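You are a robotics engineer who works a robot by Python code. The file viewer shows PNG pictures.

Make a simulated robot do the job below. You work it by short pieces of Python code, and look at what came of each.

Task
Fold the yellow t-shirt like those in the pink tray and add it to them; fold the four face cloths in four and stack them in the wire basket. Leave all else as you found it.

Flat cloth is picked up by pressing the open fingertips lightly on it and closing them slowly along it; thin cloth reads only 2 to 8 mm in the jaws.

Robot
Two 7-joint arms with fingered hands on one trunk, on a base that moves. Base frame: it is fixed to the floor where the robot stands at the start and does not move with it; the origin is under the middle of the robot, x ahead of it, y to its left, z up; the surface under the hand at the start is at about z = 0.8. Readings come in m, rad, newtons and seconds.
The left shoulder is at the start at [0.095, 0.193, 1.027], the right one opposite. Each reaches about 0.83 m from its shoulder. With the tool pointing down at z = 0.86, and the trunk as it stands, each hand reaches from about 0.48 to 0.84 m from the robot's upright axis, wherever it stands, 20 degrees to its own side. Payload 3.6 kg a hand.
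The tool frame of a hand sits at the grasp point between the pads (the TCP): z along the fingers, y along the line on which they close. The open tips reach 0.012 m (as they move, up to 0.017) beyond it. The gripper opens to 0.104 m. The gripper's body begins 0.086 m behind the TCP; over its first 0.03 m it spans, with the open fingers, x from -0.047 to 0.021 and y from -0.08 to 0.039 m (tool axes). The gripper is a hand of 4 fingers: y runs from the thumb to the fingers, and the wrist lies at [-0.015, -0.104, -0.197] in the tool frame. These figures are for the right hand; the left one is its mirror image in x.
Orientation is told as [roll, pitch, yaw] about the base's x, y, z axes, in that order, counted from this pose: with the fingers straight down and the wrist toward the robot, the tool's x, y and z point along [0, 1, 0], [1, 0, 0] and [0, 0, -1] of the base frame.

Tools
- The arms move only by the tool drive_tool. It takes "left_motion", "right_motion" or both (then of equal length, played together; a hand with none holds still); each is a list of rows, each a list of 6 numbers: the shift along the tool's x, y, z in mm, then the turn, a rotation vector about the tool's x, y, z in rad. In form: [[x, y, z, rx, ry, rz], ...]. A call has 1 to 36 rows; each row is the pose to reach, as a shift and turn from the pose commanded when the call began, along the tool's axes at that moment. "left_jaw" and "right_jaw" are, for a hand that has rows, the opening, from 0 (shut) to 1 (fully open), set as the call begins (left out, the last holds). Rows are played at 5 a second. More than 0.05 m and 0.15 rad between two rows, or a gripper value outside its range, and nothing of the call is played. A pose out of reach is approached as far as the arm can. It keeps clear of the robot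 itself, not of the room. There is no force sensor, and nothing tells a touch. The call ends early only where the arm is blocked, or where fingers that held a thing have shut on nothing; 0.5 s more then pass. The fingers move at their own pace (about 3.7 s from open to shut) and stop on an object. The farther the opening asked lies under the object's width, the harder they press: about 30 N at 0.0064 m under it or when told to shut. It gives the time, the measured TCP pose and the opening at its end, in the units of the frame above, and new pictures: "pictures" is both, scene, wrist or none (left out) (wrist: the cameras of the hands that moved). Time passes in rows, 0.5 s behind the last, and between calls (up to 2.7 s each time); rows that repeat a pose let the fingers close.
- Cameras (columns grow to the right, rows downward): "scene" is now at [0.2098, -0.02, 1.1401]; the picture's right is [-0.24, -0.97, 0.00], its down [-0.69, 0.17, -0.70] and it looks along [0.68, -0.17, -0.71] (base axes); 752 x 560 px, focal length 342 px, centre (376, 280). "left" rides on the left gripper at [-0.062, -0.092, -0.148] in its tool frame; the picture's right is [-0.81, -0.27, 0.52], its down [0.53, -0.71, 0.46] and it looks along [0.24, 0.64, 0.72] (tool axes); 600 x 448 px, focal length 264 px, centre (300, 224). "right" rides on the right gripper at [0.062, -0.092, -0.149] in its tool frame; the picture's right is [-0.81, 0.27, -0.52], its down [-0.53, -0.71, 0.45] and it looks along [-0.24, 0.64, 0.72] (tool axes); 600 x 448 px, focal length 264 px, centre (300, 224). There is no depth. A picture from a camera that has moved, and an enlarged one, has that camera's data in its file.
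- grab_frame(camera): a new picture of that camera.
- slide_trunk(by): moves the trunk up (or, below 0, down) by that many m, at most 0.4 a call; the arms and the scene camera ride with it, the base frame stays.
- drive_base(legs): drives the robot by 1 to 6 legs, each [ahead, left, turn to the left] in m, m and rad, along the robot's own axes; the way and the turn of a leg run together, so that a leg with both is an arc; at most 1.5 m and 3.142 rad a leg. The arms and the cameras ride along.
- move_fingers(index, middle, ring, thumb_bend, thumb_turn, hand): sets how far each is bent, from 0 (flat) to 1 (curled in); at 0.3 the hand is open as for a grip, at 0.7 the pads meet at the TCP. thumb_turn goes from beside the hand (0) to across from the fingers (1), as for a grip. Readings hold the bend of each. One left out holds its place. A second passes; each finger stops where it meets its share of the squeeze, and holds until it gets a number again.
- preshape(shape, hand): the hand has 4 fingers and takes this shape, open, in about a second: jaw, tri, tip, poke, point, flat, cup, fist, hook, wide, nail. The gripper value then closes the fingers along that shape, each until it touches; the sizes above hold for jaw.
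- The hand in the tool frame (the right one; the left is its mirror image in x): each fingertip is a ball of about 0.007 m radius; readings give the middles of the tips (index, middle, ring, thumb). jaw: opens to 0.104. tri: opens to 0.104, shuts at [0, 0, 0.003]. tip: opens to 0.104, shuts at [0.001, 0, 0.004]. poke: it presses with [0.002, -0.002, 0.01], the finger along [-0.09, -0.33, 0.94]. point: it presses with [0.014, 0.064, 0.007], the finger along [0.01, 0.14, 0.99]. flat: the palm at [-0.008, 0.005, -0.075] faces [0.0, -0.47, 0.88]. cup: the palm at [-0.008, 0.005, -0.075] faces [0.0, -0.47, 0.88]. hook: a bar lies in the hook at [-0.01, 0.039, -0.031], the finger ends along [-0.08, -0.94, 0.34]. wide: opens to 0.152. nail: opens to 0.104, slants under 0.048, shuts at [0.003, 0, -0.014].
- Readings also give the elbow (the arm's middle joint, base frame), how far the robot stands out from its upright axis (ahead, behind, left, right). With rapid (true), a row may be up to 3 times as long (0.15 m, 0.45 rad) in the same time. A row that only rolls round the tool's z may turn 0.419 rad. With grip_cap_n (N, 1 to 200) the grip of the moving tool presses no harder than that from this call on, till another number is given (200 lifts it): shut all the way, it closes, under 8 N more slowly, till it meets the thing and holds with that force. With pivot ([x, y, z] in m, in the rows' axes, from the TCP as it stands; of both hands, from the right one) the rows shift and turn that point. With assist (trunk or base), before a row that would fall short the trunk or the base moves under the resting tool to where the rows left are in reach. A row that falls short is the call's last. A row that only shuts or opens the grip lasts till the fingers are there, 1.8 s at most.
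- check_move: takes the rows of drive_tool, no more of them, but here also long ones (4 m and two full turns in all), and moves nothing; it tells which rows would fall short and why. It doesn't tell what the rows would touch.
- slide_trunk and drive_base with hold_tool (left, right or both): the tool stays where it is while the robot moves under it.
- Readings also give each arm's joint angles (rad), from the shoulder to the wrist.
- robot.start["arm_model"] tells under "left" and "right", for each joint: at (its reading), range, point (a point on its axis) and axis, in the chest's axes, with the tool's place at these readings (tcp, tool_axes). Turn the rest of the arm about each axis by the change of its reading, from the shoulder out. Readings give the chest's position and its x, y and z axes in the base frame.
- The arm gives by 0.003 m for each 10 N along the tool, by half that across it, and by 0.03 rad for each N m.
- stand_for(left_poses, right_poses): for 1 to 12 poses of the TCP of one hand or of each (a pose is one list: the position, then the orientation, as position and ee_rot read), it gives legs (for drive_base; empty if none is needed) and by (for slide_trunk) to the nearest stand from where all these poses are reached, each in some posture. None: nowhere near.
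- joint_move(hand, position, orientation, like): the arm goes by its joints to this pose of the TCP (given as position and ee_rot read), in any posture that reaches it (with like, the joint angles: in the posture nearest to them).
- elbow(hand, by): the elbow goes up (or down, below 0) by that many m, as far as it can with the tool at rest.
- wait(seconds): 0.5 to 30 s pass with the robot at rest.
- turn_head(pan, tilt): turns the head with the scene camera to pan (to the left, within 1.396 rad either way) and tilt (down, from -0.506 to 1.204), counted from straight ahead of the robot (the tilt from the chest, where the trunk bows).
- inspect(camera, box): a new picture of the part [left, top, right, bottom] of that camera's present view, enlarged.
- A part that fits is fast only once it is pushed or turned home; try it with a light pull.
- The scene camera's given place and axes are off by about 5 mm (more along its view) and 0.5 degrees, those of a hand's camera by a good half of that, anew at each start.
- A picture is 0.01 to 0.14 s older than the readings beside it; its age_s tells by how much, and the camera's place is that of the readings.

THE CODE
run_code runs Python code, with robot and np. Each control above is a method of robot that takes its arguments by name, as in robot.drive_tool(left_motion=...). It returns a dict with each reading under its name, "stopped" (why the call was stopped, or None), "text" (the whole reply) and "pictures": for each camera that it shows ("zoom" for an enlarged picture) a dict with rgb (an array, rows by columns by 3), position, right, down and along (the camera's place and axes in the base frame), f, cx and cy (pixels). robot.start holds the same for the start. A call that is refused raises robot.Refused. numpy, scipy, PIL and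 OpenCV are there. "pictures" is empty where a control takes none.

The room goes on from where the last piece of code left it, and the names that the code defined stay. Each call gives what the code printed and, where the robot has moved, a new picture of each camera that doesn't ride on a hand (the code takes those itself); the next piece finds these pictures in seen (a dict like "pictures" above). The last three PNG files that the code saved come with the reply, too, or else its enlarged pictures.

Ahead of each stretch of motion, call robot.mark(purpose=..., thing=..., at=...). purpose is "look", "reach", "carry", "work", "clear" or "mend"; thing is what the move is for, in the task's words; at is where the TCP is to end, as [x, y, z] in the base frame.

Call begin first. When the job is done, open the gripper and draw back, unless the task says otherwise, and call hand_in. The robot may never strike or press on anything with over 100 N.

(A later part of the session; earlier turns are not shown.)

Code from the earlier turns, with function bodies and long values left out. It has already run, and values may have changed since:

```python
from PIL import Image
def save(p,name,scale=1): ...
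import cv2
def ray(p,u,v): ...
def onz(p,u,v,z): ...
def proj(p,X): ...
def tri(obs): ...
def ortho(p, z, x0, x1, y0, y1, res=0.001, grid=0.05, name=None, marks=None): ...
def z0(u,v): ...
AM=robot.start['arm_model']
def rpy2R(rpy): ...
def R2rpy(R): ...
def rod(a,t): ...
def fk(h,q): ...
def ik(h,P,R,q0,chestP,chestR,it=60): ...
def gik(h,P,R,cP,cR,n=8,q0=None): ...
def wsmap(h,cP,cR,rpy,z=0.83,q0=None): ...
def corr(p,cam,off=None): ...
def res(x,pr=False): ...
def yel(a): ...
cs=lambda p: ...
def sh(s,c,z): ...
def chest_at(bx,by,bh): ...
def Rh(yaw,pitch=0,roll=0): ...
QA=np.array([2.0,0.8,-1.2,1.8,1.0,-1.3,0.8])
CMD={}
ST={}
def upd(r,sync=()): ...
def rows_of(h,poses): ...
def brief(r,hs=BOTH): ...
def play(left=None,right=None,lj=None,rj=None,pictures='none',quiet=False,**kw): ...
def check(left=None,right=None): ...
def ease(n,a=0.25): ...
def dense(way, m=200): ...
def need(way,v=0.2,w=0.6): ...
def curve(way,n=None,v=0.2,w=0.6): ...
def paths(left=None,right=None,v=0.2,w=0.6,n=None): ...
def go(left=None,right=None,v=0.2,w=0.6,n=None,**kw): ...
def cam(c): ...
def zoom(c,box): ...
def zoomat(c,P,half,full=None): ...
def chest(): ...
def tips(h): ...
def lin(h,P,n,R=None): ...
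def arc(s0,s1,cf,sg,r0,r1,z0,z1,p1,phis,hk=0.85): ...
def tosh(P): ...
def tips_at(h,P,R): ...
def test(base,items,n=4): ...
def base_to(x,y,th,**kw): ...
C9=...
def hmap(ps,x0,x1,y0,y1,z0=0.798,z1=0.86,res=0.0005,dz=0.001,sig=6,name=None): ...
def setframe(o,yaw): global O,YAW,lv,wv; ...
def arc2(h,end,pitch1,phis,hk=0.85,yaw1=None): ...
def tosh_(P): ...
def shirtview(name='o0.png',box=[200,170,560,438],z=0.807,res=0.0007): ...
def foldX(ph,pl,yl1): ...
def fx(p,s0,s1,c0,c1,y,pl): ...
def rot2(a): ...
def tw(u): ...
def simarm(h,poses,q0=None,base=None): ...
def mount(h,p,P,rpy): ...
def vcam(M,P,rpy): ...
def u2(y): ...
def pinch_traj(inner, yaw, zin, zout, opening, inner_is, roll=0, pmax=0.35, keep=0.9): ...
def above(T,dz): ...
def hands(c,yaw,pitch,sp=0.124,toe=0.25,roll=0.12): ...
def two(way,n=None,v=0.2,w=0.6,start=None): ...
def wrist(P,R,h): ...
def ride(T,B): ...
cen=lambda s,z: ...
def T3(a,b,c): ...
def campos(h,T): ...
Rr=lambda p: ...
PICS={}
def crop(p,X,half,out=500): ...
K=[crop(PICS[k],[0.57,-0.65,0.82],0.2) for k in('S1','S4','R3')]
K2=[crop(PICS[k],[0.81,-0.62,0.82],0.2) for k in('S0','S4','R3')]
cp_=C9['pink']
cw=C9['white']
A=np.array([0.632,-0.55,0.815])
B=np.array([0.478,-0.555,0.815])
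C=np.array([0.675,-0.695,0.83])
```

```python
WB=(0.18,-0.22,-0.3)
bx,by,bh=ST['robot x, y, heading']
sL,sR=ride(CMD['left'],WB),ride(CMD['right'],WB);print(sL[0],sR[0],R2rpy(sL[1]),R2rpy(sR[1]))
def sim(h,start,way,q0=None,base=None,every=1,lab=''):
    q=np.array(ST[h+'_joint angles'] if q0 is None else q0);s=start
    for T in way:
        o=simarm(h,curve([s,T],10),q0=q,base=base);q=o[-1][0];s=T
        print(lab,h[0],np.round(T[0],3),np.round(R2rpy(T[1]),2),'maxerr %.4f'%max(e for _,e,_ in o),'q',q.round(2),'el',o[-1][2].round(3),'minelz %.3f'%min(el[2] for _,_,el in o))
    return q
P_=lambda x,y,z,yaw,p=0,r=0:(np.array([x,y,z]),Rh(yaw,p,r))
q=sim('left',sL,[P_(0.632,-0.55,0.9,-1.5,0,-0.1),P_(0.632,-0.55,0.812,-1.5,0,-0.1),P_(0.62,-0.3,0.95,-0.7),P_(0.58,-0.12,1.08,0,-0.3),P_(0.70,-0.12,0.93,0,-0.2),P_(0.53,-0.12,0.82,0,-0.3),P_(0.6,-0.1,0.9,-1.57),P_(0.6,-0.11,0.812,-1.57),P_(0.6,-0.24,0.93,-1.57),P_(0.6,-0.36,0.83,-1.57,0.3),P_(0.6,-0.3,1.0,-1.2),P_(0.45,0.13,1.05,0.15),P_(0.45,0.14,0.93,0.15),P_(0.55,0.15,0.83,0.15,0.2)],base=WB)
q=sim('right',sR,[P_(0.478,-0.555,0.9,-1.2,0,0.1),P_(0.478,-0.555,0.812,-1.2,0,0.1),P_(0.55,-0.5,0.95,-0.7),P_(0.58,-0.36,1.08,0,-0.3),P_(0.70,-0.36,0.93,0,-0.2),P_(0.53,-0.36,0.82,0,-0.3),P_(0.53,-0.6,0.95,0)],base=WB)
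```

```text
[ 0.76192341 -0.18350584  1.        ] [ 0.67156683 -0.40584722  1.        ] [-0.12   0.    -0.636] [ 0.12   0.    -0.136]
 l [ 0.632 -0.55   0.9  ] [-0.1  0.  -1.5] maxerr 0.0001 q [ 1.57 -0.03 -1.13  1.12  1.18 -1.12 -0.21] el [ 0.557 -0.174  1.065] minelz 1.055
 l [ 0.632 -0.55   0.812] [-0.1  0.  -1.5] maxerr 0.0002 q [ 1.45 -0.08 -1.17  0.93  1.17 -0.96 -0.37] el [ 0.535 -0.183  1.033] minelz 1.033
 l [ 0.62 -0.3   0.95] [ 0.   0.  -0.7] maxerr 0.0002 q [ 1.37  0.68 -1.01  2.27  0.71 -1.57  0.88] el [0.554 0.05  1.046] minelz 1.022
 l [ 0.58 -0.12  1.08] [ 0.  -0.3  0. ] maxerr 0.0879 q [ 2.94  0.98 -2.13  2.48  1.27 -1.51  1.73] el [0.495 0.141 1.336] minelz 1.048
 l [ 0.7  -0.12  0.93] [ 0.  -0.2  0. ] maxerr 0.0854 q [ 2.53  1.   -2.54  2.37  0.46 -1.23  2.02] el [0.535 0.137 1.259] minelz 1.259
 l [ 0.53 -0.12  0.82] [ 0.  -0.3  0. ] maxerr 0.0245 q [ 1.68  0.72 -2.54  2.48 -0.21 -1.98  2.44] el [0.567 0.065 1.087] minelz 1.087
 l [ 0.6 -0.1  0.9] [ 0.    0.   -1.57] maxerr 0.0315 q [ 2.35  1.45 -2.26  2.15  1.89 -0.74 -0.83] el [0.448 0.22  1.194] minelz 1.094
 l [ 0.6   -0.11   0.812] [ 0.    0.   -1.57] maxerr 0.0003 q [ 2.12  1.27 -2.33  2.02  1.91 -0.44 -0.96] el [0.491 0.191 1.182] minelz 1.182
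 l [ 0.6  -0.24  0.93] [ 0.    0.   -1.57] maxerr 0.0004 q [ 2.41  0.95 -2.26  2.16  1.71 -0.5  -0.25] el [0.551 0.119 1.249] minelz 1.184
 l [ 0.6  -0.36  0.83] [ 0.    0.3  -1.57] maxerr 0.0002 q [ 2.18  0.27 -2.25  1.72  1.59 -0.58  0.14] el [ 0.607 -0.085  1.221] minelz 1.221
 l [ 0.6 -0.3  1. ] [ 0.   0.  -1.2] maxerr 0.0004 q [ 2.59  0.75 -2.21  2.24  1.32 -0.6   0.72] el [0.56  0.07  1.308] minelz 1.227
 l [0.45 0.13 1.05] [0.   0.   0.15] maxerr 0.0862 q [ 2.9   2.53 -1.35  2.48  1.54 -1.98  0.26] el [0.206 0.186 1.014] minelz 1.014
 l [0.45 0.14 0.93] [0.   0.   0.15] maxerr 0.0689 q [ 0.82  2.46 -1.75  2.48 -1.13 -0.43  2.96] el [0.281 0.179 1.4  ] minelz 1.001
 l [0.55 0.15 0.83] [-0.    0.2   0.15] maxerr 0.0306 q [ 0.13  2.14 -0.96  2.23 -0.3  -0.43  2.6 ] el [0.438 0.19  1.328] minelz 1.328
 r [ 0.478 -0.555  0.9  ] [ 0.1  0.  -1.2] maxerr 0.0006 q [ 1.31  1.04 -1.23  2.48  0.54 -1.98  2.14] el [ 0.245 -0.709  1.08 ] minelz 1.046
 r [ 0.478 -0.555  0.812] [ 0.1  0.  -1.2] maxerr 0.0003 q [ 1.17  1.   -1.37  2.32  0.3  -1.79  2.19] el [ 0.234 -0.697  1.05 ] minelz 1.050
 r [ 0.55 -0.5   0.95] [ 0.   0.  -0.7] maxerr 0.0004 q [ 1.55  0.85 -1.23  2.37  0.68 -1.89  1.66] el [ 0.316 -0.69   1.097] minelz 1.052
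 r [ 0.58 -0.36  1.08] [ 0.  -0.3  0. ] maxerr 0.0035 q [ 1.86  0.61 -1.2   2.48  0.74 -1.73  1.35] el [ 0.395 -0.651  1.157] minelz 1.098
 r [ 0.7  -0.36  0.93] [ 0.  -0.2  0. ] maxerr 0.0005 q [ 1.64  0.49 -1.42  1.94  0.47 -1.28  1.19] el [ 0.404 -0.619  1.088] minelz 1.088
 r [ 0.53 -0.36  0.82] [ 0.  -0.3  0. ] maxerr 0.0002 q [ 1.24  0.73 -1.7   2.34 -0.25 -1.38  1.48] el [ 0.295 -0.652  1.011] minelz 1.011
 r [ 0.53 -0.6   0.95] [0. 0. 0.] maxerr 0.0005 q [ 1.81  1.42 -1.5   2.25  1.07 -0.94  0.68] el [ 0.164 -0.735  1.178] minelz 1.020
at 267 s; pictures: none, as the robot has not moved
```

```python
qL=sim('left',sL,[P_(0.632,-0.55,0.9,-1.5,0,-0.1),P_(0.632,-0.55,0.812,-1.5,0,-0.1),P_(0.70,-0.42,0.95,-0.9),P_(0.74,-0.28,1.06,-0.35,-0.4)],base=WB)
qR=sim('right',sR,[P_(0.478,-0.555,0.9,-1.2,0,0.1),P_(0.478,-0.555,0.812,-1.2,0,0.1),P_(0.56,-0.55,0.95,-0.7),P_(0.67,-0.51,1.06,-0.25,-0.4)],base=WB)
for W_ in[(0.12,-0.24,0.0),(0.09,-0.24,0.05)]:
  print(W_)
  q=sim('left',P_(0.67,-0.14,1.06,0,-0.4),[P_(0.68,-0.15,1.1,0,-0.4),P_(0.53,-0.15,0.93,0,-0.1),P_(0.67,-0.15,0.82,0,0.3),P_(0.61,-0.13,0.9,-1.57),P_(0.61,-0.135,0.812,-1.57),P_(0.61,-0.27,0.93,-1.57),P_(0.61,-0.39,0.83,-1.57,0.3),P_(0.61,-0.33,1.0,-1.2),P_(0.55,-0.05,1.07,-0.4),P_(0.45,0.13,1.05,0.15),P_(0.45,0.14,0.93,0.15),P_(0.55,0.15,0.83,0.15,0.2)],q0=qL,base=W_)
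  q=sim('right',P_(0.67,-0.38,1.06,0,-0.4),[P_(0.68,-0.39,1.1,0,-0.4),P_(0.53,-0.39,0.93,0,-0.1),P_(0.67,-0.39,0.82,0,0.3),P_(0.55,-0.6,0.95,0)],q0=qR,base=W_)
```

```text
l [ 0.632 -0.55   0.9  ] [-0.1  0.  -1.5] maxerr 0.0001 q [ 1.57 -0.03 -1.13  1.12  1.18 -1.12 -0.21] el [ 0.557 -0.174  1.065] minelz 1.055
 l [ 0.632 -0.55   0.812] [-0.1  0.  -1.5] maxerr 0.0002 q [ 1.45 -0.08 -1.17  0.93  1.17 -0.96 -0.37] el [ 0.535 -0.183  1.033] minelz 1.033
 l [ 0.7  -0.42  0.95] [ 0.   0.  -0.9] maxerr 0.0004 q [ 1.55  0.35 -1.08  1.67  0.81 -1.34  0.52] el [ 0.584 -0.058  1.066] minelz 1.033
 l [ 0.74 -0.28  1.06] [ 0.   -0.4  -0.35] maxerr 0.0005 q [ 1.49  0.71 -0.91  2.2   0.42 -1.56  1.03] el [0.568 0.055 1.078] minelz 1.066
 r [ 0.478 -0.555  0.9  ] [ 0.1  0.  -1.2] maxerr 0.0006 q [ 1.31  1.04 -1.23  2.48  0.54 -1.98  2.14] el [ 0.245 -0.709  1.08 ] minelz 1.046
 r [ 0.478 -0.555  0.812] [ 0.1  0.  -1.2] maxerr 0.0003 q [ 1.17  1.   -1.37  2.32  0.3  -1.79  2.19] el [ 0.234 -0.697  1.05 ] minelz 1.050
 r [ 0.56 -0.55  0.95] [ 0.   0.  -0.7] maxerr 0.0004 q [ 1.56  0.99 -1.2   2.3   0.7  -1.73  1.55] el [ 0.28  -0.71   1.113] minelz 1.053
 r [ 0.67 -0.51  1.06] [ 0.   -0.4  -0.25] maxerr 0.0003 q [ 1.72  0.89 -1.18  2.21  0.53 -1.41  1.2 ] el [ 0.319 -0.699  1.137] minelz 1.114
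(0.12, -0.24, 0.0)
 l [ 0.68 -0.15  1.1 ] [ 0.  -0.4  0. ] maxerr 0.0001 q [ 1.61  0.59 -0.91  2.14  0.44 -1.71  1.03] el [0.439 0.107 1.097] minelz 1.077
 l [ 0.53 -0.15  0.93] [ 0.  -0.1  0. ] maxerr 0.0005 q [ 1.22  0.7  -1.08  2.48  0.34 -1.83  1.27] el [0.37  0.135 1.019] minelz 1.019
 l [ 0.67 -0.15  0.82] [0.  0.3 0. ] maxerr 0.0002 q [ 1.36  0.45 -1.05  1.5   0.7  -1.46  0.85] el [0.421 0.066 1.022] minelz 1.019
 l [ 0.61 -0.13  0.9 ] [ 0.    0.   -1.57] maxerr 0.0003 q [ 1.4   0.74 -0.96  1.64  1.61 -1.31 -0.87] el [0.393 0.144 1.061] minelz 1.024
 l [ 0.61  -0.135  0.812] [ 0.    0.   -1.57] maxerr 0.0002 q [ 1.28  0.67 -1.01  1.5   1.55 -1.18 -1.01] el [0.383 0.128 1.027] minelz 1.027
 l [ 0.61 -0.27  0.93] [ 0.    0.   -1.57] maxerr 0.0003 q [ 1.52  0.41 -1.06  1.59  1.45 -1.3  -0.58] el [0.449 0.055 1.062] minelz 1.028
 l [ 0.61 -0.39  0.83] [ 0.    0.3  -1.57] maxerr 0.0004 q [ 1.57 -0.11 -1.31  1.01  1.2  -1.27 -0.54] el [ 0.462 -0.109  1.064] minelz 1.059
 l [ 0.61 -0.33  1.  ] [ 0.   0.  -1.2] maxerr 0.0003 q [ 1.64  0.29 -1.06  1.69  1.2  -1.34  0.03] el [0.472 0.017 1.091] minelz 1.065
 l [ 0.55 -0.05  1.07] [ 0.   0.  -0.4] maxerr 0.0003 q [ 1.53  1.13 -0.7   2.33  1.29 -1.51  0.66] el [0.325 0.227 1.14 ] minelz 1.091
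 l [0.45 0.13 1.05] [0.   0.   0.15] maxerr 0.0046 q [ 1.45  2.1  -0.93  2.48  1.41 -0.93  0.78] el [0.078 0.234 1.281] minelz 1.144
 l [0.45 0.14 0.93] [0.   0.   0.15] maxerr 0.0063 q [ 1.52  1.97 -1.48  2.46  0.8  -0.76  1.04] el [0.102 0.252 1.239] minelz 1.239
 l [0.55 0.15 0.83] [-0.    0.2   0.15] maxerr 0.0004 q [ 1.48  1.45 -1.47  1.92  0.99 -0.85  0.85] el [0.241 0.259 1.16 ] minelz 1.160
 r [ 0.68 -0.39  1.1 ] [ 0.  -0.4  0. ] maxerr 0.0003 q [ 1.8   0.89 -1.13  2.18  0.63 -1.47  1.16] el [ 0.397 -0.659  1.156] minelz 1.138
 r [ 0.53 -0.39  0.93] [ 0.  -0.1  0. ] maxerr 0.0113 q [ 1.56  1.03 -1.41  2.48  0.51 -1.51  1.44] el [ 0.351 -0.685  1.112] minelz 1.110
 r [ 0.67 -0.39  0.82] [0.  0.3 0. ] maxerr 0.0023 q [ 1.6   0.67 -1.43  1.54  0.97 -1.22  0.94] el [ 0.424 -0.604  1.088] minelz 1.088
 r [ 0.55 -0.6   0.95] [0. 0. 0.] maxerr 0.0003 q [ 1.61  1.64 -1.33  2.21  1.05 -0.9   0.76] el [ 0.192 -0.746  1.195] minelz 1.092
(0.09, -0.24, 0.05)
 l [ 0.68 -0.15  1.1 ] [ 0.  -0.4  0. ] maxerr 0.0001 q [ 1.64  0.5  -0.94  1.98  0.43 -1.61  0.98] el [0.407 0.098 1.101] minelz 1.079
 l [ 0.53 -0.15  0.93] [ 0.  -0.1  0. ] maxerr 0.0004 q [ 1.28  0.63 -1.08  2.34  0.37 -1.75  1.2 ] el [0.339 0.13  1.02 ] minelz 1.020
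 l [ 0.67 -0.15  0.82] [0.  0.3 0. ] maxerr 0.0003 q [ 1.43  0.32 -1.07  1.28  0.71 -1.4   0.75] el [0.399 0.042 1.033] minelz 1.020
 l [ 0.61 -0.13  0.9 ] [ 0.    0.   -1.57] maxerr 0.0003 q [ 1.46  0.58 -0.96  1.43  1.59 -1.37 -0.96] el [0.376 0.118 1.059] minelz 1.033
 l [ 0.61  -0.135  0.812] [ 0.    0.   -1.57] maxerr 0.0002 q [ 1.35  0.52 -1.    1.29  1.54 -1.25 -1.12] el [0.367 0.099 1.026] minelz 1.026
 l [ 0.61 -0.27  0.93] [ 0.    0.   -1.57] maxerr 0.0005 q [ 1.56  0.28 -1.04  1.38  1.46 -1.33 -0.71] el [0.421 0.031 1.068] minelz 1.027
 l [ 0.61 -0.39  0.83] [ 0.    0.3  -1.57] maxerr 0.0005 q [ 1.62 -0.29 -1.28  0.66  1.25 -1.24 -0.76] el [ 0.419 -0.147  1.085] minelz 1.068
 l [ 0.61 -0.33  1.  ] [ 0.   0.  -1.2] maxerr 0.0003 q [ 1.68  0.18 -1.07  1.5   1.23 -1.31 -0.1 ] el [0.439 0.002 1.099] minelz 1.082
 l [ 0.55 -0.05  1.07] [ 0.   0.  -0.4] maxerr 0.0002 q [ 1.59  0.98 -0.77  2.18  1.24 -1.53  0.58] el [0.312 0.212 1.13 ] minelz 1.098
 l [0.45 0.13 1.05] [0.   0.   0.15] maxerr 0.0002 q [ 1.33  1.88 -0.76  2.4   1.33 -1.05  0.84] el [0.085 0.257 1.256] minelz 1.132
 l [0.45 0.14 0.93] [0.   0.   0.15] maxerr 0.0004 q [ 1.19  1.8  -1.11  2.37  0.83 -0.79  1.08] el [0.106 0.264 1.235] minelz 1.235
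 l [0.55 0.15 0.83] [-0.    0.2   0.15] maxerr 0.0002 q [ 1.22  1.26 -1.07  1.78  1.   -0.99  0.71] el [0.221 0.249 1.116] minelz 1.116
 r [ 0.68 -0.39  1.1 ] [ 0.  -0.4  0. ] maxerr 0.0001 q [ 1.8   0.92 -1.13  2.1   0.63 -1.42  1.13] el [ 0.38  -0.652  1.157] minelz 1.140
 r [ 0.53 -0.39  0.93] [ 0.  -0.1  0. ] maxerr 0.0005 q [ 1.48  1.08 -1.3   2.46  0.51 -1.49  1.4 ] el [ 0.326 -0.683  1.109] minelz 1.109
 r [ 0.67 -0.39  0.82] [0.  0.3 0. ] maxerr 0.0003 q [ 1.56  0.67 -1.33  1.43  0.96 -1.23  0.85] el [ 0.408 -0.588  1.08 ] minelz 1.080
 r [ 0.55 -0.6   0.95] [0. 0. 0.] maxerr 0.0003 q [ 1.5   1.63 -1.22  2.13  1.08 -0.88  0.75] el [ 0.19  -0.741  1.197] minelz 1.083
at 267 s; pictures: none, as the robot has not moved
```

```python
WB=(0.16,-0.22,-0.3); WW=(0.09,-0.24,0.05)
robot.mark(purpose='reach',thing='pink face cloth',at=[0.632,-0.53,0.9])
base_to(*WB)
pp=paths(left=[P_(0.635,-0.525,0.895,-1.65,0,-0.1)],right=[P_(0.475,-0.535,0.885,-1.15,0,0.1)],v=0.25,w=0.7)
print(min(np.linalg.norm(campos('left',a)-campos('right',b)) for a,b in zip(pp['left'],pp['right'])))
t=check(**pp)
if 'short' not in t:
    play(**pp,lj=0.4,rj=0.4)
    A3=cam('left');A4=cam('right')
    Image.fromarray(np.hstack([A3['rgb'],A4['rgb']])).save('w.png')
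```

```text
base [0.1596, -0.2175, -0.304] None
left [0.7431, -0.1841, 1.0] [-0.121, 0.004, -0.637] w 0.0413 err mm [0. 0. 0.] q [1.44, 0.96, -0.77, 1.86, 1.18, -1.3, 0.42] el [0.517, 0.125, 1.098]
right [0.6521, -0.4055, 1.0] [0.12, 0.0, -0.134] w 0.0406 err mm [0. 0. 0.] q [1.57, 0.53, -1.0, 1.98, 0.79, -1.58, 1.03] el [0.371, -0.633, 1.079]
0.11145770343355257
check: every row is in reach
left fingertips at the last pose, as now bent (base frame): [[0.627, -0.553, 0.891], [0.644, -0.553, 0.89], [0.661, -0.556, 0.892], [0.637, -0.497, 0.892]]
right fingertips at the last pose, as now bent (base frame): [[0.492, -0.559, 0.881], [0.476, -0.565, 0.88], [0.461, -0.572, 0.882], [0.463, -0.509, 0.882]]
left [0.6354, -0.5257, 0.8943] [-0.101, 0.003, -1.648] w 0.0413 err mm [ 0.4 -0.7 -0.7] q [1.58, -0.01, -1.08, 1.02, 1.31, -1.18, -0.5] el [0.544, -0.169, 1.066]
right [0.4752, -0.5355, 0.8848] [0.098, -0.002, -1.152] w 0.0406 err mm [ 0.2 -0.5 -0.2] q [1.22, 0.92, -1.17, 2.44, 0.44, -2.02, 2.06] el [0.242, -0.693, 1.046]
["left joints allow a turn about the tool's z of: [0.349, -1.571]", "right joints allow a turn about the tool's z of: [0.0, -0.349]"]
at 272 s; pictures: scene, w.png
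```

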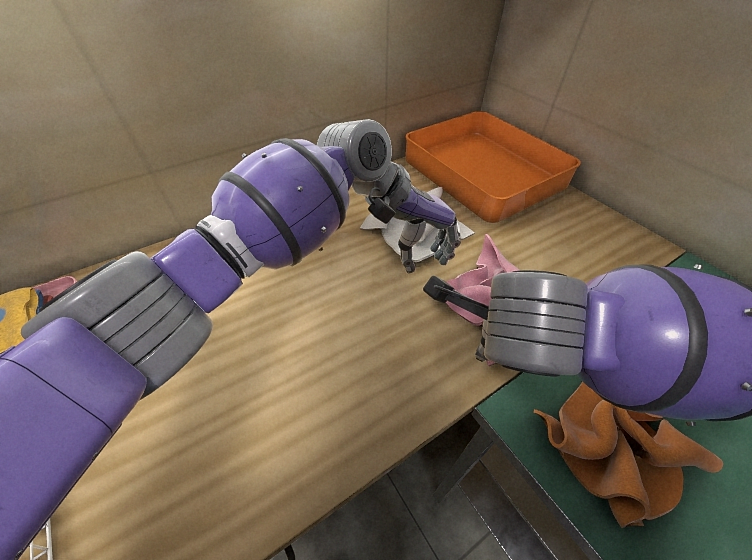

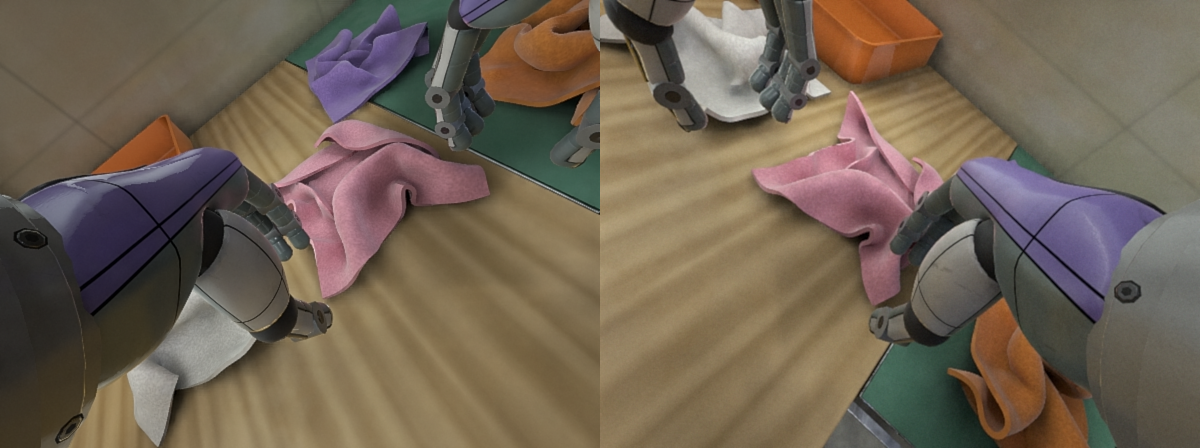

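```python
A=np.array([0.63,-0.555,0.815]);B=np.array([0.48,-0.558,0.812])
LA=zoomat('left',A,50);RA=zoomat('right',A,50);LB=zoomat('left',B,50);RB=zoomat('right',B,50)
Image.fromarray(np.vstack([np.hstack([LA['rgb'],RA['rgb']]),np.hstack([LB['rgb'],RB['rgb']])])).save('w.png')
Zh,cf=hmap([LA,RA,cp_],0.58,0.68,-0.62,-0.52,z0=0.798,z1=0.86,res=0.00025,sig=10,name='h1.png')
Zh,cf=hmap([RB,LB,cp_],0.44,0.54,-0.62,-0.52,z0=0.798,z1=0.86,res=0.00025,sig=10,name='h2.png')
```

```text
at 272 s; pictures: w.png, h1.png, h2.png
```

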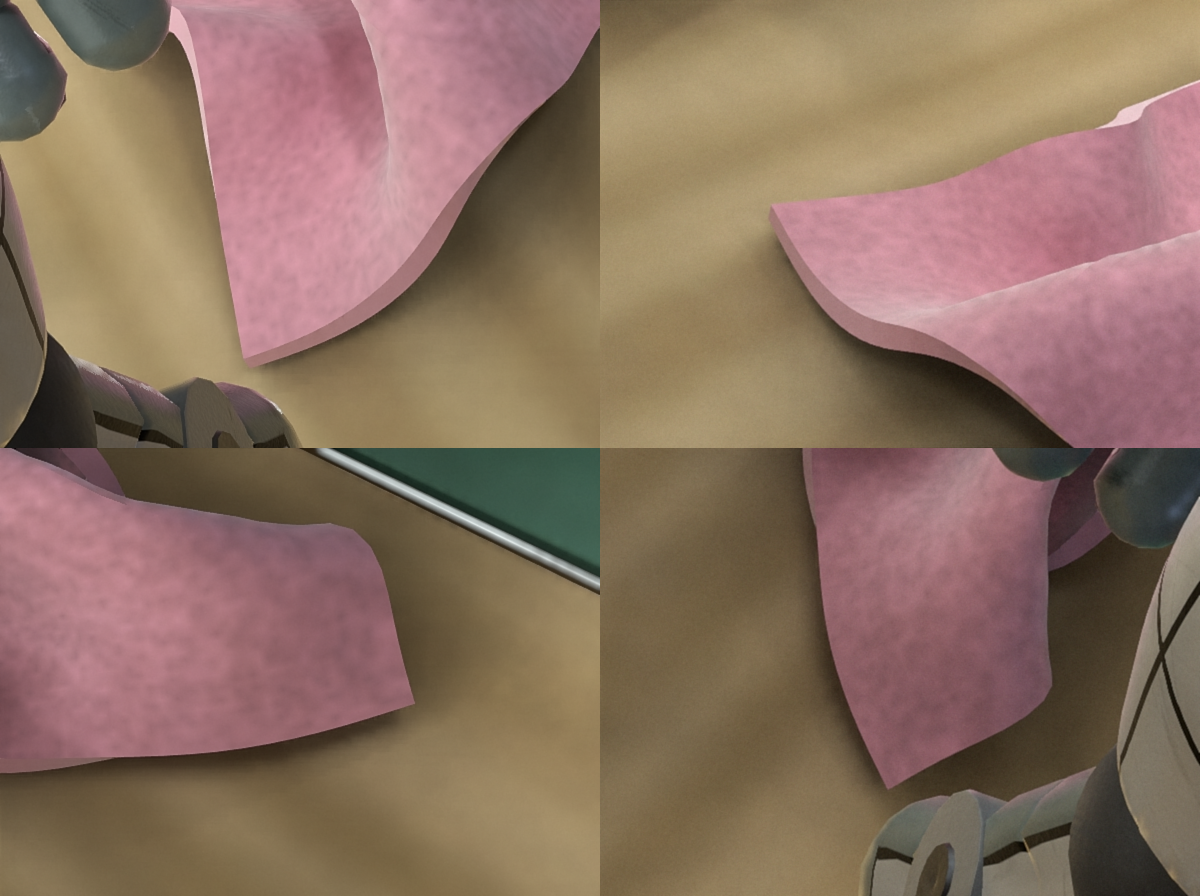

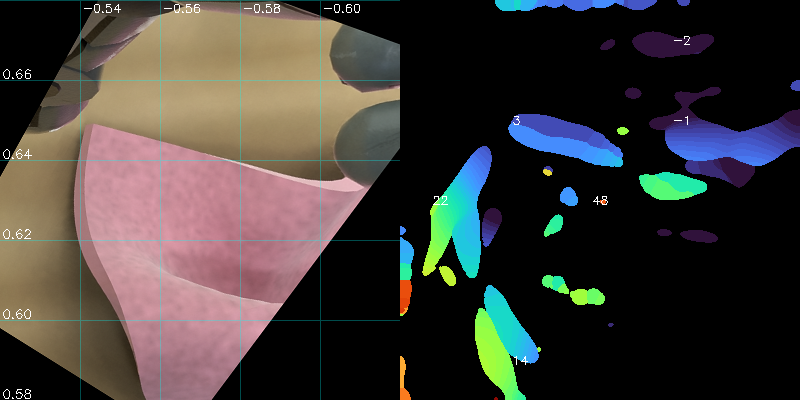

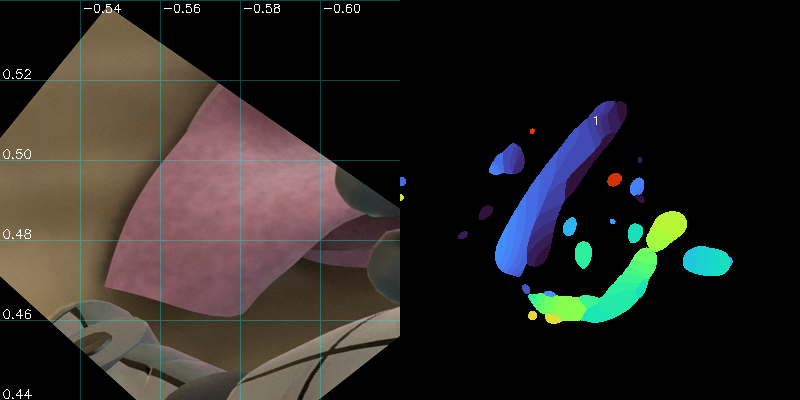

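```python
print('A',tri([(LA,245,358),(RA,172,205),(cp_,92,236)]),tri([(LA,245,358),(RA,172,205)]))
print('B',tri([(LB,414,256),(RB,288,341),(cp_,339,550)]),tri([(LB,414,256),(RB,288,341)]))
print('B2',tri([(LB,362,85),(RB,450,238),(cp_,409,521)]))
def hmap2(ps,x0,x1,y0,y1,z0=0.798,z1=0.86,res=0.0005,dz=0.001,sig=7,name=None,s1=1.0,s2=3.0,th=0.3,scale=2,step=0.01):
    zs_=np.arange(z0,z1,dz);sc=[];gs=[]
    for p in ps:
        q=dict(p);q['rgb']=np.log(p['rgb'].astype(np.float32).mean(2)+8);gs.append(q)
    for z in zs_:
        ims=[]
        for q in gs:
            a=ortho(q,z,x0,x1,y0,y1,res=res,grid=0);m=cv2.erode((a>1).astype(np.uint8),np.ones((7,7)))
            a=cv2.GaussianBlur(a,(0,0),s1)-cv2.GaussianBlur(a,(0,0),s2)
            a=a/np.sqrt(cv2.GaussianBlur(a*a,(0,0),2.5)+1e-6)*m
            ims.append(a)
        pr=[cv2.GaussianBlur(ims[i]*ims[j],(0,0),sig) for i in range(len(ims)) for j in range(i)]
        sc.append(np.sum(np.maximum(pr,0)**2,0))
    sc=np.array(sc);k=sc.argmax(0);Z=zs_[k];conf=np.sqrt(sc.max(0))
    if name:
        col=cv2.applyColorMap(((Z-z0)/(z1-z0)*255).astype(np.uint8),cv2.COLORMAP_TURBO)[...,::-1].copy();col[conf<th]=0
        col=cv2.resize(col,None,fx=scale,fy=scale,interpolation=cv2.INTER_NEAREST)
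        H,W=Z.shape;st=int(round(step/res))
        for i in range(st//2,H,st):
            for j in range(st//2,W,st):
                if conf[i,j]>th: cv2.putText(col,'%d'%round((Z[i,j]-0.8)*1000),(j*scale-8,i*scale+4),0,0.4,(255,255,255),1)
        o=ortho(ps[0],0.812,x0,x1,y0,y1,res=res/scale,grid=0.02)
        hh=min(o.shape[0],col.shape[0]);Image.fromarray(np.hstack([o[:hh],col[:hh]])).save(name)
    return Z,conf
_=hmap2([LA,RA,cp_],0.58,0.68,-0.62,-0.52,name='h1.png')
_=hmap2([RB,LB,cp_],0.44,0.54,-0.62,-0.52,name='h2.png')
```

```text
A (array([ 0.6495378 , -0.54486337,  0.80596621]), [0.0001, 0.0011, 0.0012]) (array([ 0.64976112, -0.54518312,  0.80428608]), [0.0004, 0.0004])
B (array([ 0.46964014, -0.54777133,  0.80573356]), [0.0007, 0.0016, 0.0013]) (array([ 0.46809901, -0.54927193,  0.8013681 ]), [0.0003, 0.0003])
B2 (array([ 0.46330446, -0.56936142,  0.82386973]), [0.0025, 0.0002, 0.0023])
at 272 s; pictures: h1.png, h2.png
```

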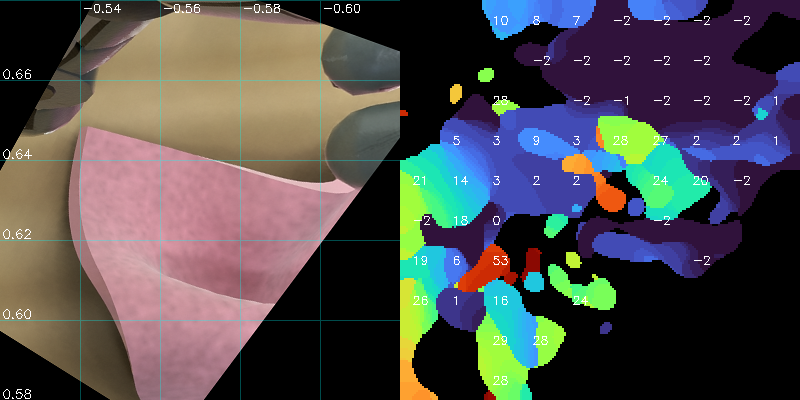

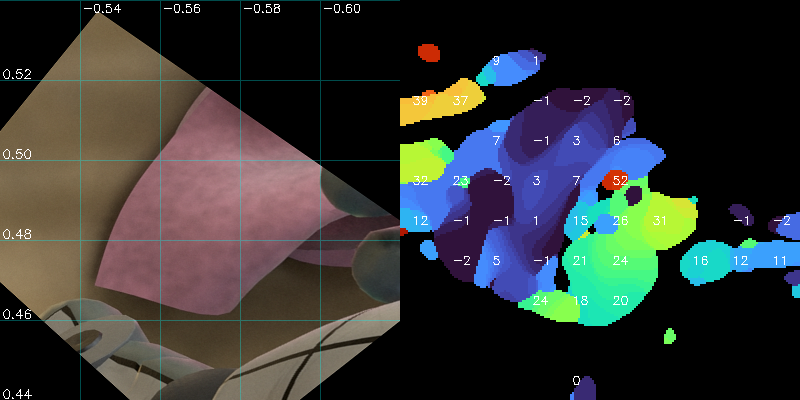

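```python
def wpic(name='w.png',box=True):
    global A3,A4
    if box: A3=zoom('left',[200,110,560,380]);A4=zoom('right',[40,110,400,380])
    else: A3=cam('left');A4=cam('right')
    Image.fromarray(np.hstack([A3['rgb'],A4['rgb']])).save(name)
TL=pinch_traj([0.631,-0.571],-1.6,0.8095,0.8072,0.28,'fingers',roll=-0.03)
TR=pinch_traj([0.490,-0.572],-1.15,0.8095,0.8072,0.28,'fingers',roll=0.03)
print(TL[0][0],TL[-1][0],TR[0][0],TR[-1][0],len(TL))
pp=paths(left=[above(TL[0],0.03),TL[0]],right=[above(TR[0],0.03),TR[0]],v=0.12)
t=check(left=pp['left']+TL,right=pp['right']+TR)
if 'short' not in t:
    robot.mark(purpose='reach',thing='corners of the pink face cloth',at=TL[0][0].round(3).tolist())
    play(**pp,lj=0.28,rj=0.28)
    wpic('w1.png')
    play(left=TL+[TL[-1]]*3,right=TR+[TR[-1]]*3,lj=0,rj=0,grip_cap_n=12)
    wpic('w2.png')
```

```text
[ 0.63174534 -0.54928593  0.81204307] [ 0.63139681 -0.56121695  0.81200992] [ 0.48102367 -0.5522141   0.81204307] [ 0.48589942 -0.56310895  0.81200992] 6
check: every row is in reach
left fingertips at the last pose, as now bent (base frame): [[0.625, -0.59, 0.812], [0.642, -0.589, 0.811], [0.659, -0.59, 0.815], [0.633, -0.533, 0.805]]
right fingertips at the last pose, as now bent (base frame): [[0.503, -0.587, 0.812], [0.487, -0.594, 0.811], [0.472, -0.6, 0.815], [0.474, -0.538, 0.805]]
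left [0.6321, -0.5503, 0.8131] [-0.031, -0.054, -1.601] w 0.0316 err mm [ 0.4 -1.   1.1] q [1.55, -0.04, -1.33, 0.89, 1.41, -0.84, -0.55] el [0.532, -0.179, 1.051]
right [0.4816, -0.5533, 0.815] [0.031, -0.059, -1.15] w 0.0293 err mm [ 0.6 -1.1  3. ] q [1.15, 0.89, -1.29, 2.25, 0.26, -1.89, 2.04] el [0.236, -0.683, 1.025]
["left joints allow a turn about the tool's z of: [0.349, -1.047]", "right joints allow a turn about the tool's z of: [0.698, -1.571]"]
left [0.6327, -0.561, 0.8141] [-0.023, -0.145, -1.599] w 0.0 err mm [1.3 0.2 2.1] q [1.56, -0.02, -1.42, 0.9, 1.55, -0.71, -0.6] el [0.536, -0.174, 1.054]
right [0.4854, -0.5626, 0.8135] [0.033, -0.141, -1.148] w 0.0 err mm [-0.5  0.5  1.5] q [1.15, 0.88, -1.33, 2.23, 0.16, -1.91, 2.04] el [0.237, -0.681, 1.023]
["left joints allow a turn about the tool's z of: [0.349, 0.0]", "right joints allow a turn about the tool's z of: [0.175, -1.745]"]
at 277 s; pictures: scene, w1.png, w2.png
```

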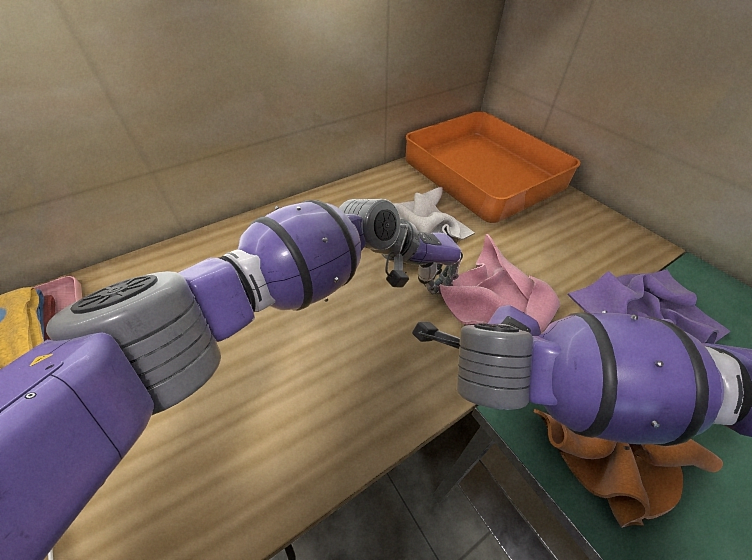

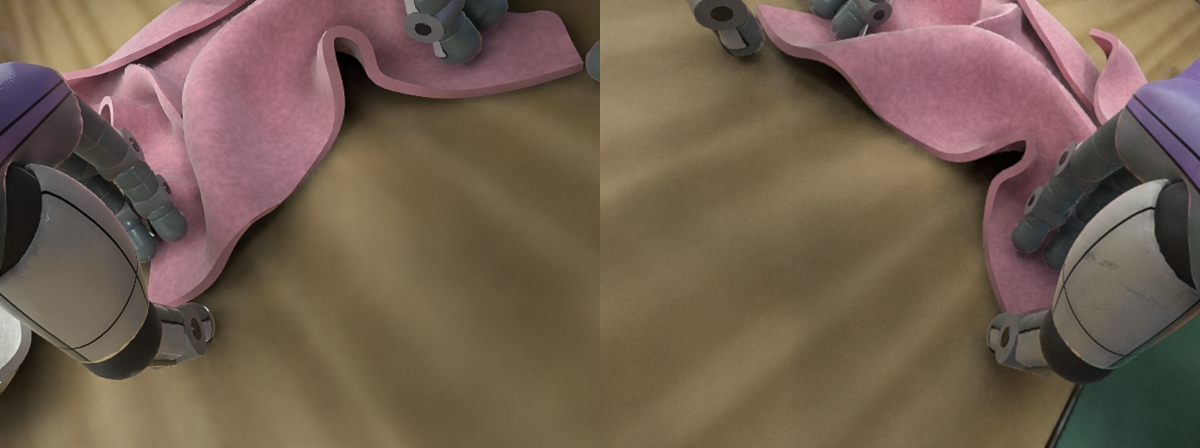

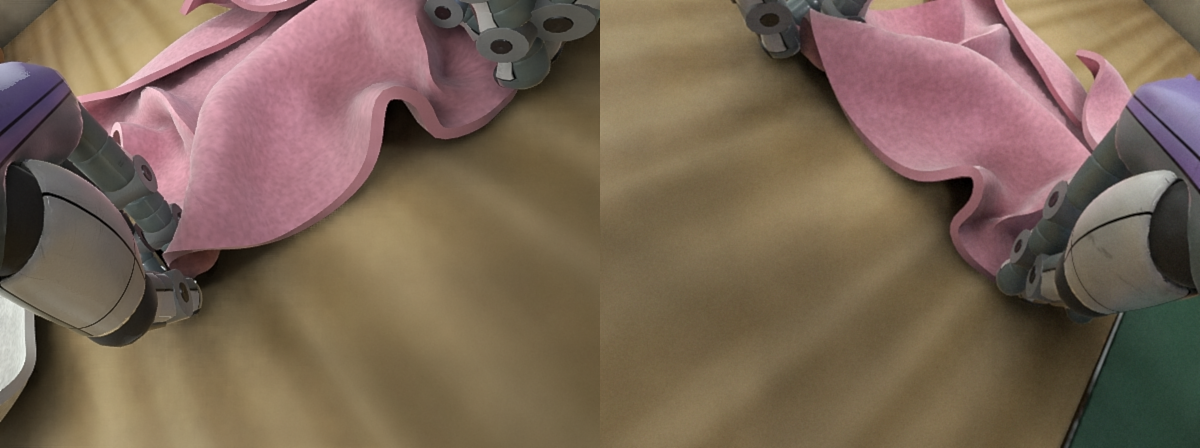

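```python
a=zoomat('left',CMD['left'][0],40);b=zoomat('right',CMD['left'][0],40);c=zoomat('left',CMD['right'][0],45);d=zoomat('right',CMD['right'][0],40)
Image.fromarray(np.vstack([np.hstack([a['rgb'],b['rgb']]),np.hstack([c['rgb'],d['rgb']])])).save('w.png')
e=zoomat('scene',CMD['left'][0],32);save(e,'e.png',1)
print(ST['left_fingertips'],ST['right_fingertips'])
```

```text
[[-0.0071, 0.0057, 0.0057], [0.0108, 0.003, 0.004], [0.0276, -0.0004, 0.0014], [0.0011, -0.0092, 0.0027]] [[0.0055, -0.0011, 0.0022], [-0.0114, 0.0165, 0.0035], [-0.0273, 0.0018, 0.0013], [-0.0053, 0.0013, 0.0021]]
at 277 s; pictures: w.png, e.png
```

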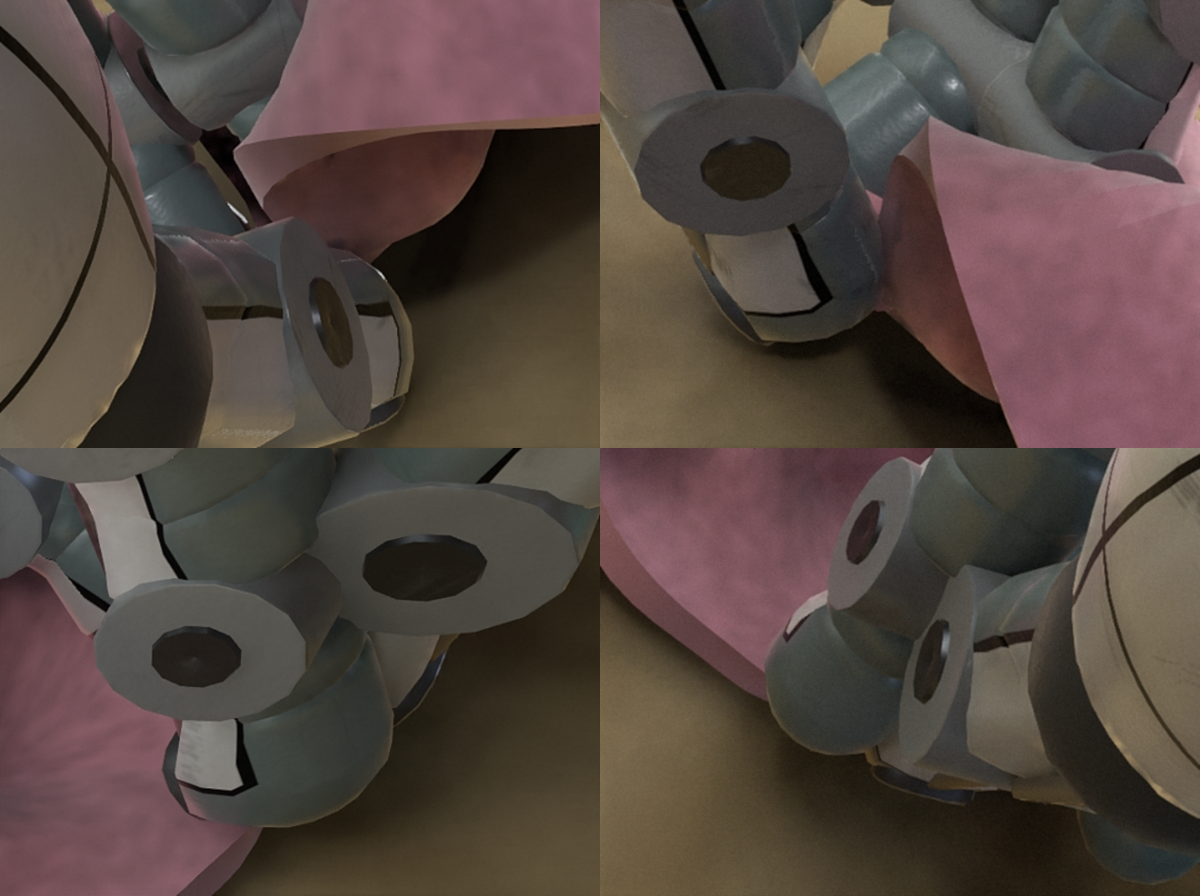

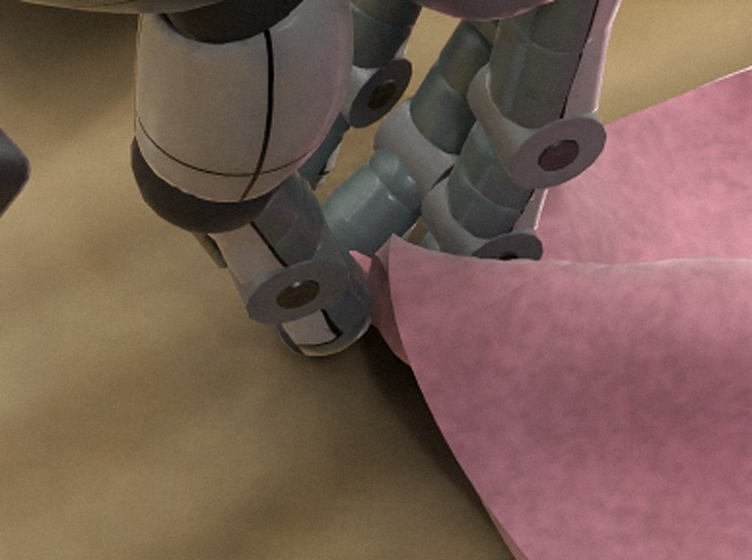

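```python
robot.mark(purpose='carry',thing='pink face cloth',at=(CMD['left'][0]+[0,0,0.03]).round(3).tolist())
play(left=lin('left',CMD['left'][0]+[0.002,0.003,0.03],4),right=lin('right',CMD['right'][0]+[0.003,0.003,0.03],4))
wpic('w2.png')
a=zoomat('left',CMD['left'][0],55);b=zoomat('right',CMD['left'][0],55);c=zoomat('left',CMD['right'][0],60);d=zoomat('right',CMD['right'][0],55)
Image.fromarray(np.vstack([np.hstack([a['rgb'],b['rgb']]),np.hstack([c['rgb'],d['rgb']])])).save('w.png')
print(ST['left_fingertips'],ST['right_fingertips'])
```

```text
left [0.6337, -0.5588, 0.842] [-0.024, -0.141, -1.599] w 0.0 err mm [ 0.3 -0.6 -0. ] q [1.61, 0.02, -1.41, 0.99, 1.52, -0.74, -0.51] el [0.546, -0.165, 1.066]
right [0.4889, -0.56, 0.8417] [0.031, -0.14, -1.148] w 0.0 err mm [ 0.   0.1 -0.3] q [1.21, 0.88, -1.31, 2.28, 0.22, -1.98, 2.02] el [0.247, -0.684, 1.032]
["left joints allow a turn about the tool's z of: [0.349, -0.175]", "right joints allow a turn about the tool's z of: [0.0, -5.411]"]
[[-0.0071, 0.0057, 0.0057], [0.0108, 0.003, 0.004], [0.0276, -0.0004, 0.0014], [0.0011, -0.0092, 0.0027]] [[0.0055, -0.0011, 0.0022], [-0.0114, 0.0165, 0.0035], [-0.0273, 0.0018, 0.0013], [-0.0053, 0.0013, 0.0021]]
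at 278 s; pictures: scene, w2.png, w.png
```

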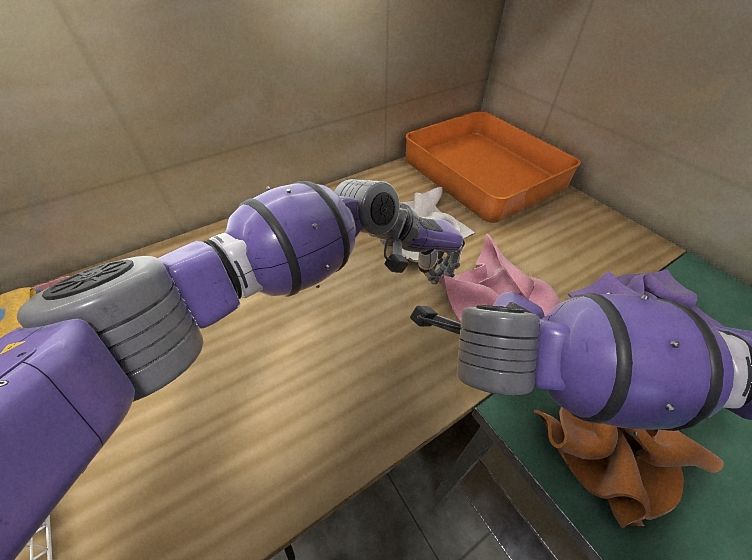

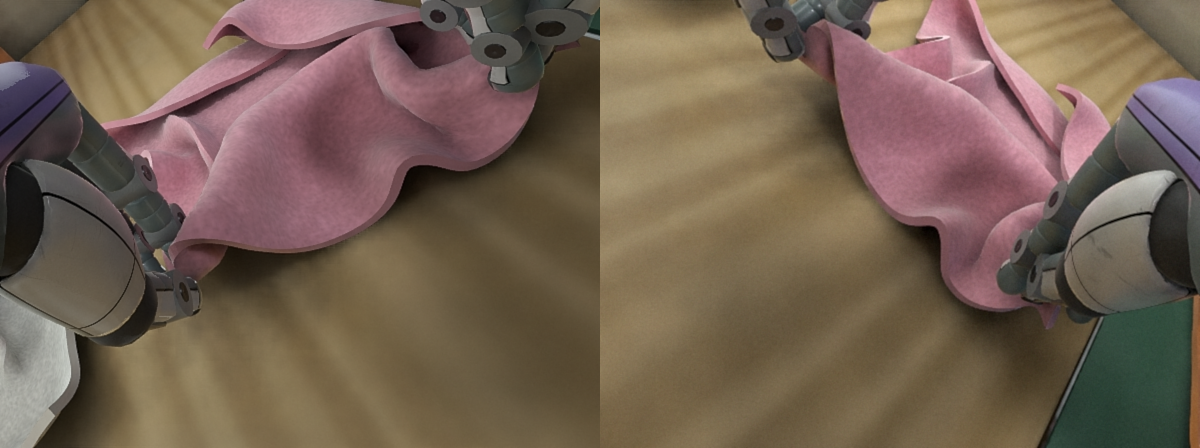

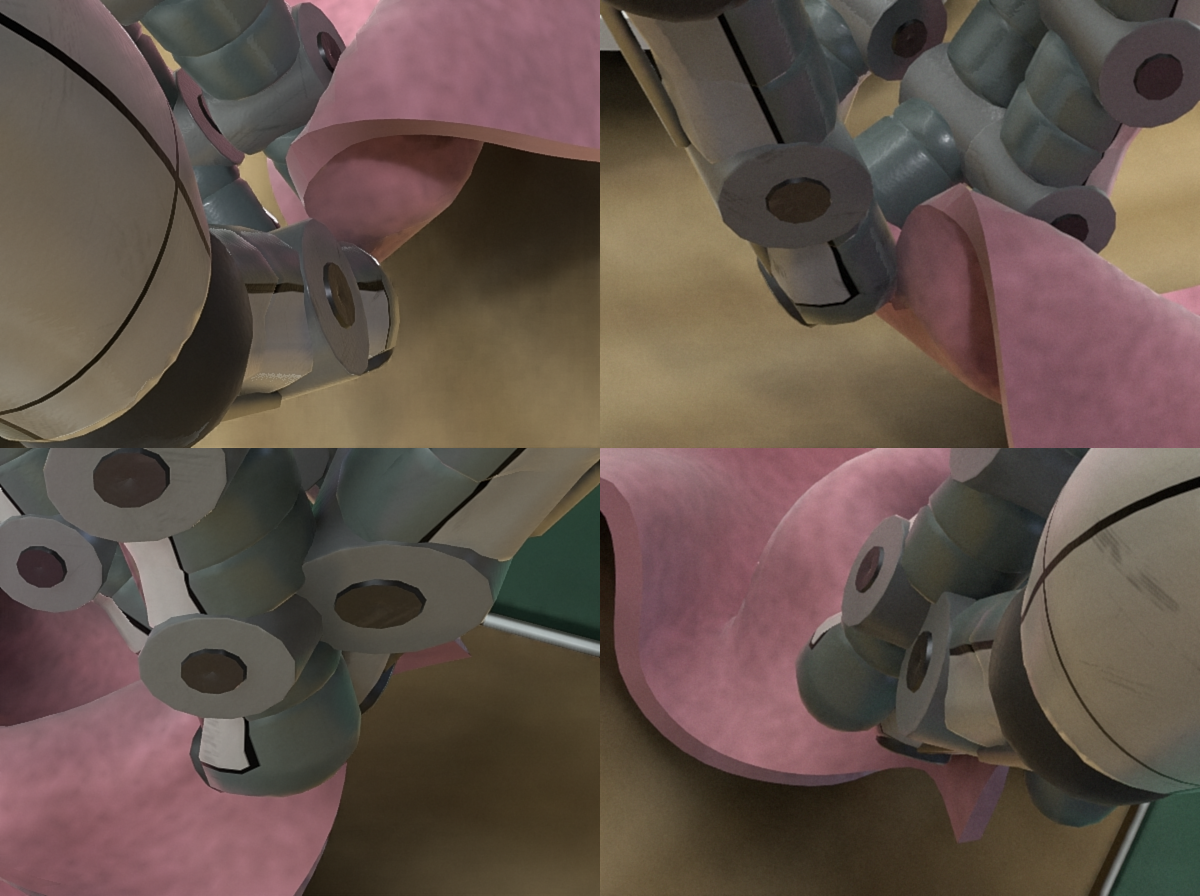

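```python
pp=paths(left=[P_(0.655,-0.52,0.93,-1.25,-0.15,-0.1),P_(0.675,-0.43,1.05,-0.75,-0.3,-0.15)],right=[P_(0.505,-0.59,0.93,-0.9,-0.15,0.15),P_(0.56,-0.585,1.05,-0.45,-0.3,0.25)],v=0.15,w=0.6)
print([round(np.linalg.norm(a[0]-b[0]),3) for a,b in zip(pp['left'],pp['right'])])
t=check(**pp)
if 'short' not in t:
    robot.mark(purpose='carry',thing='pink face cloth',at=[0.675,-0.43,1.05])
    play(**pp)
    wpic(box=False)
```

```text
[np.float64(0.147), np.float64(0.151), np.float64(0.157), np.float64(0.164), np.float64(0.169), np.float64(0.173), np.float64(0.177), np.float64(0.182), np.float64(0.187), np.float64(0.191), np.float64(0.193)]
check: every row is in reach
left fingertips at the last pose, as now bent (base frame): [[0.675, -0.441, 1.048], [0.685, -0.426, 1.046], [0.695, -0.412, 1.045], [0.67, -0.425, 1.044]]
right fingertips at the last pose, as now bent (base frame): [[0.562, -0.58, 1.048], [0.571, -0.602, 1.049], [0.552, -0.611, 1.043], [0.56, -0.591, 1.047]]
left [0.6753, -0.4302, 1.0504] [-0.15, -0.298, -0.752] w 0.0 err mm [ 0.3 -0.2  0.4] q [1.84, 0.55, -1.29, 1.93, 0.8, -1.1, 1.02] el [0.5849, -0.008, 1.143]
right [0.5602, -0.5855, 1.0503] [0.251, -0.3, -0.457] w 0.0 err mm [ 0.2 -0.5  0.3] q [1.48, 1.35, -0.94, 2.4, 0.75, -1.14, 1.34] el [0.157, -0.737, 1.157]
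["left joints allow a turn about the tool's z of: [3.316, -2.443]", "right joints allow a turn about the tool's z of: [1.745, -4.014]"]
at 281 s; pictures: scene, w.png
```

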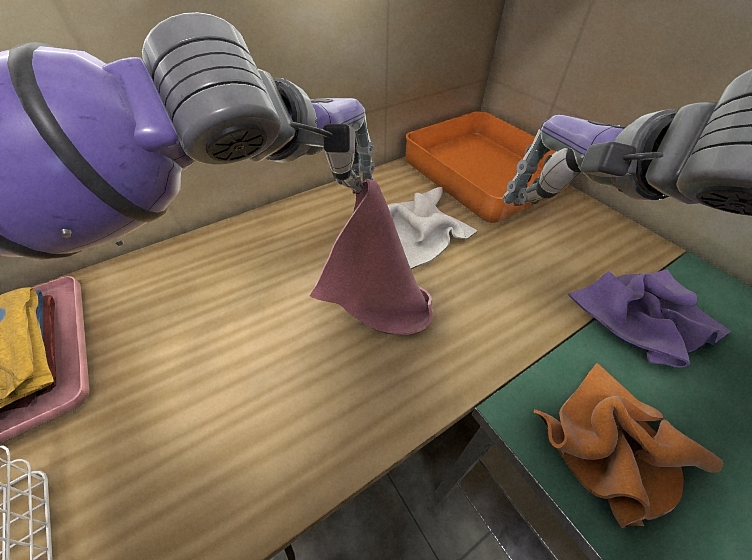

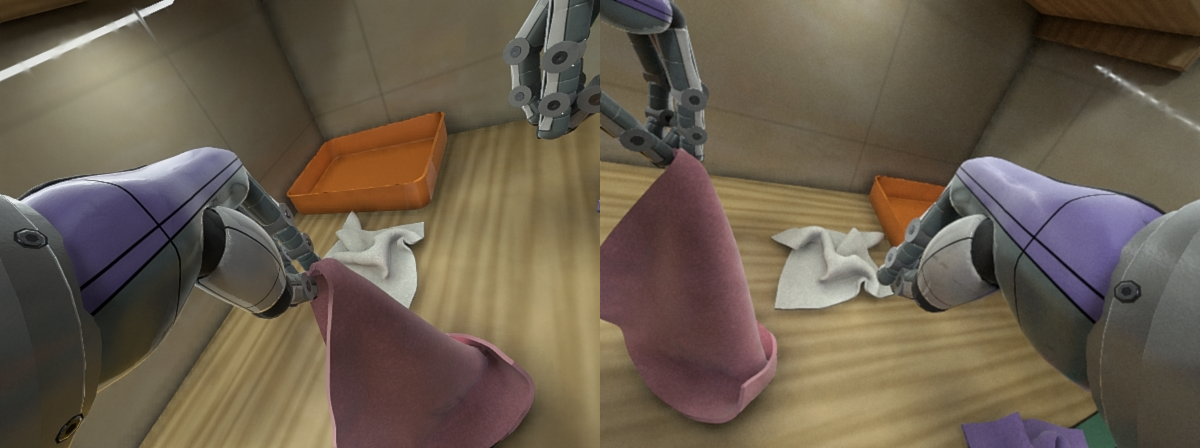

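```python
Z3=zoom('scene',[280,160,480,350]);save(Z3,'z3.png',1.2)
a=zoom('left',[270,230,560,448]);b=zoom('right',[0,130,260,440])
save(a,'a.png',1.3);save(b,'b.png',1.3)
print(Z3['rgb'].shape,a['rgb'].shape,b['rgb'].shape)
```

```text
(560, 752, 3) (448, 600, 3) (448, 600, 3)
at 284 s; pictures: z3.png, a.png, b.png
```

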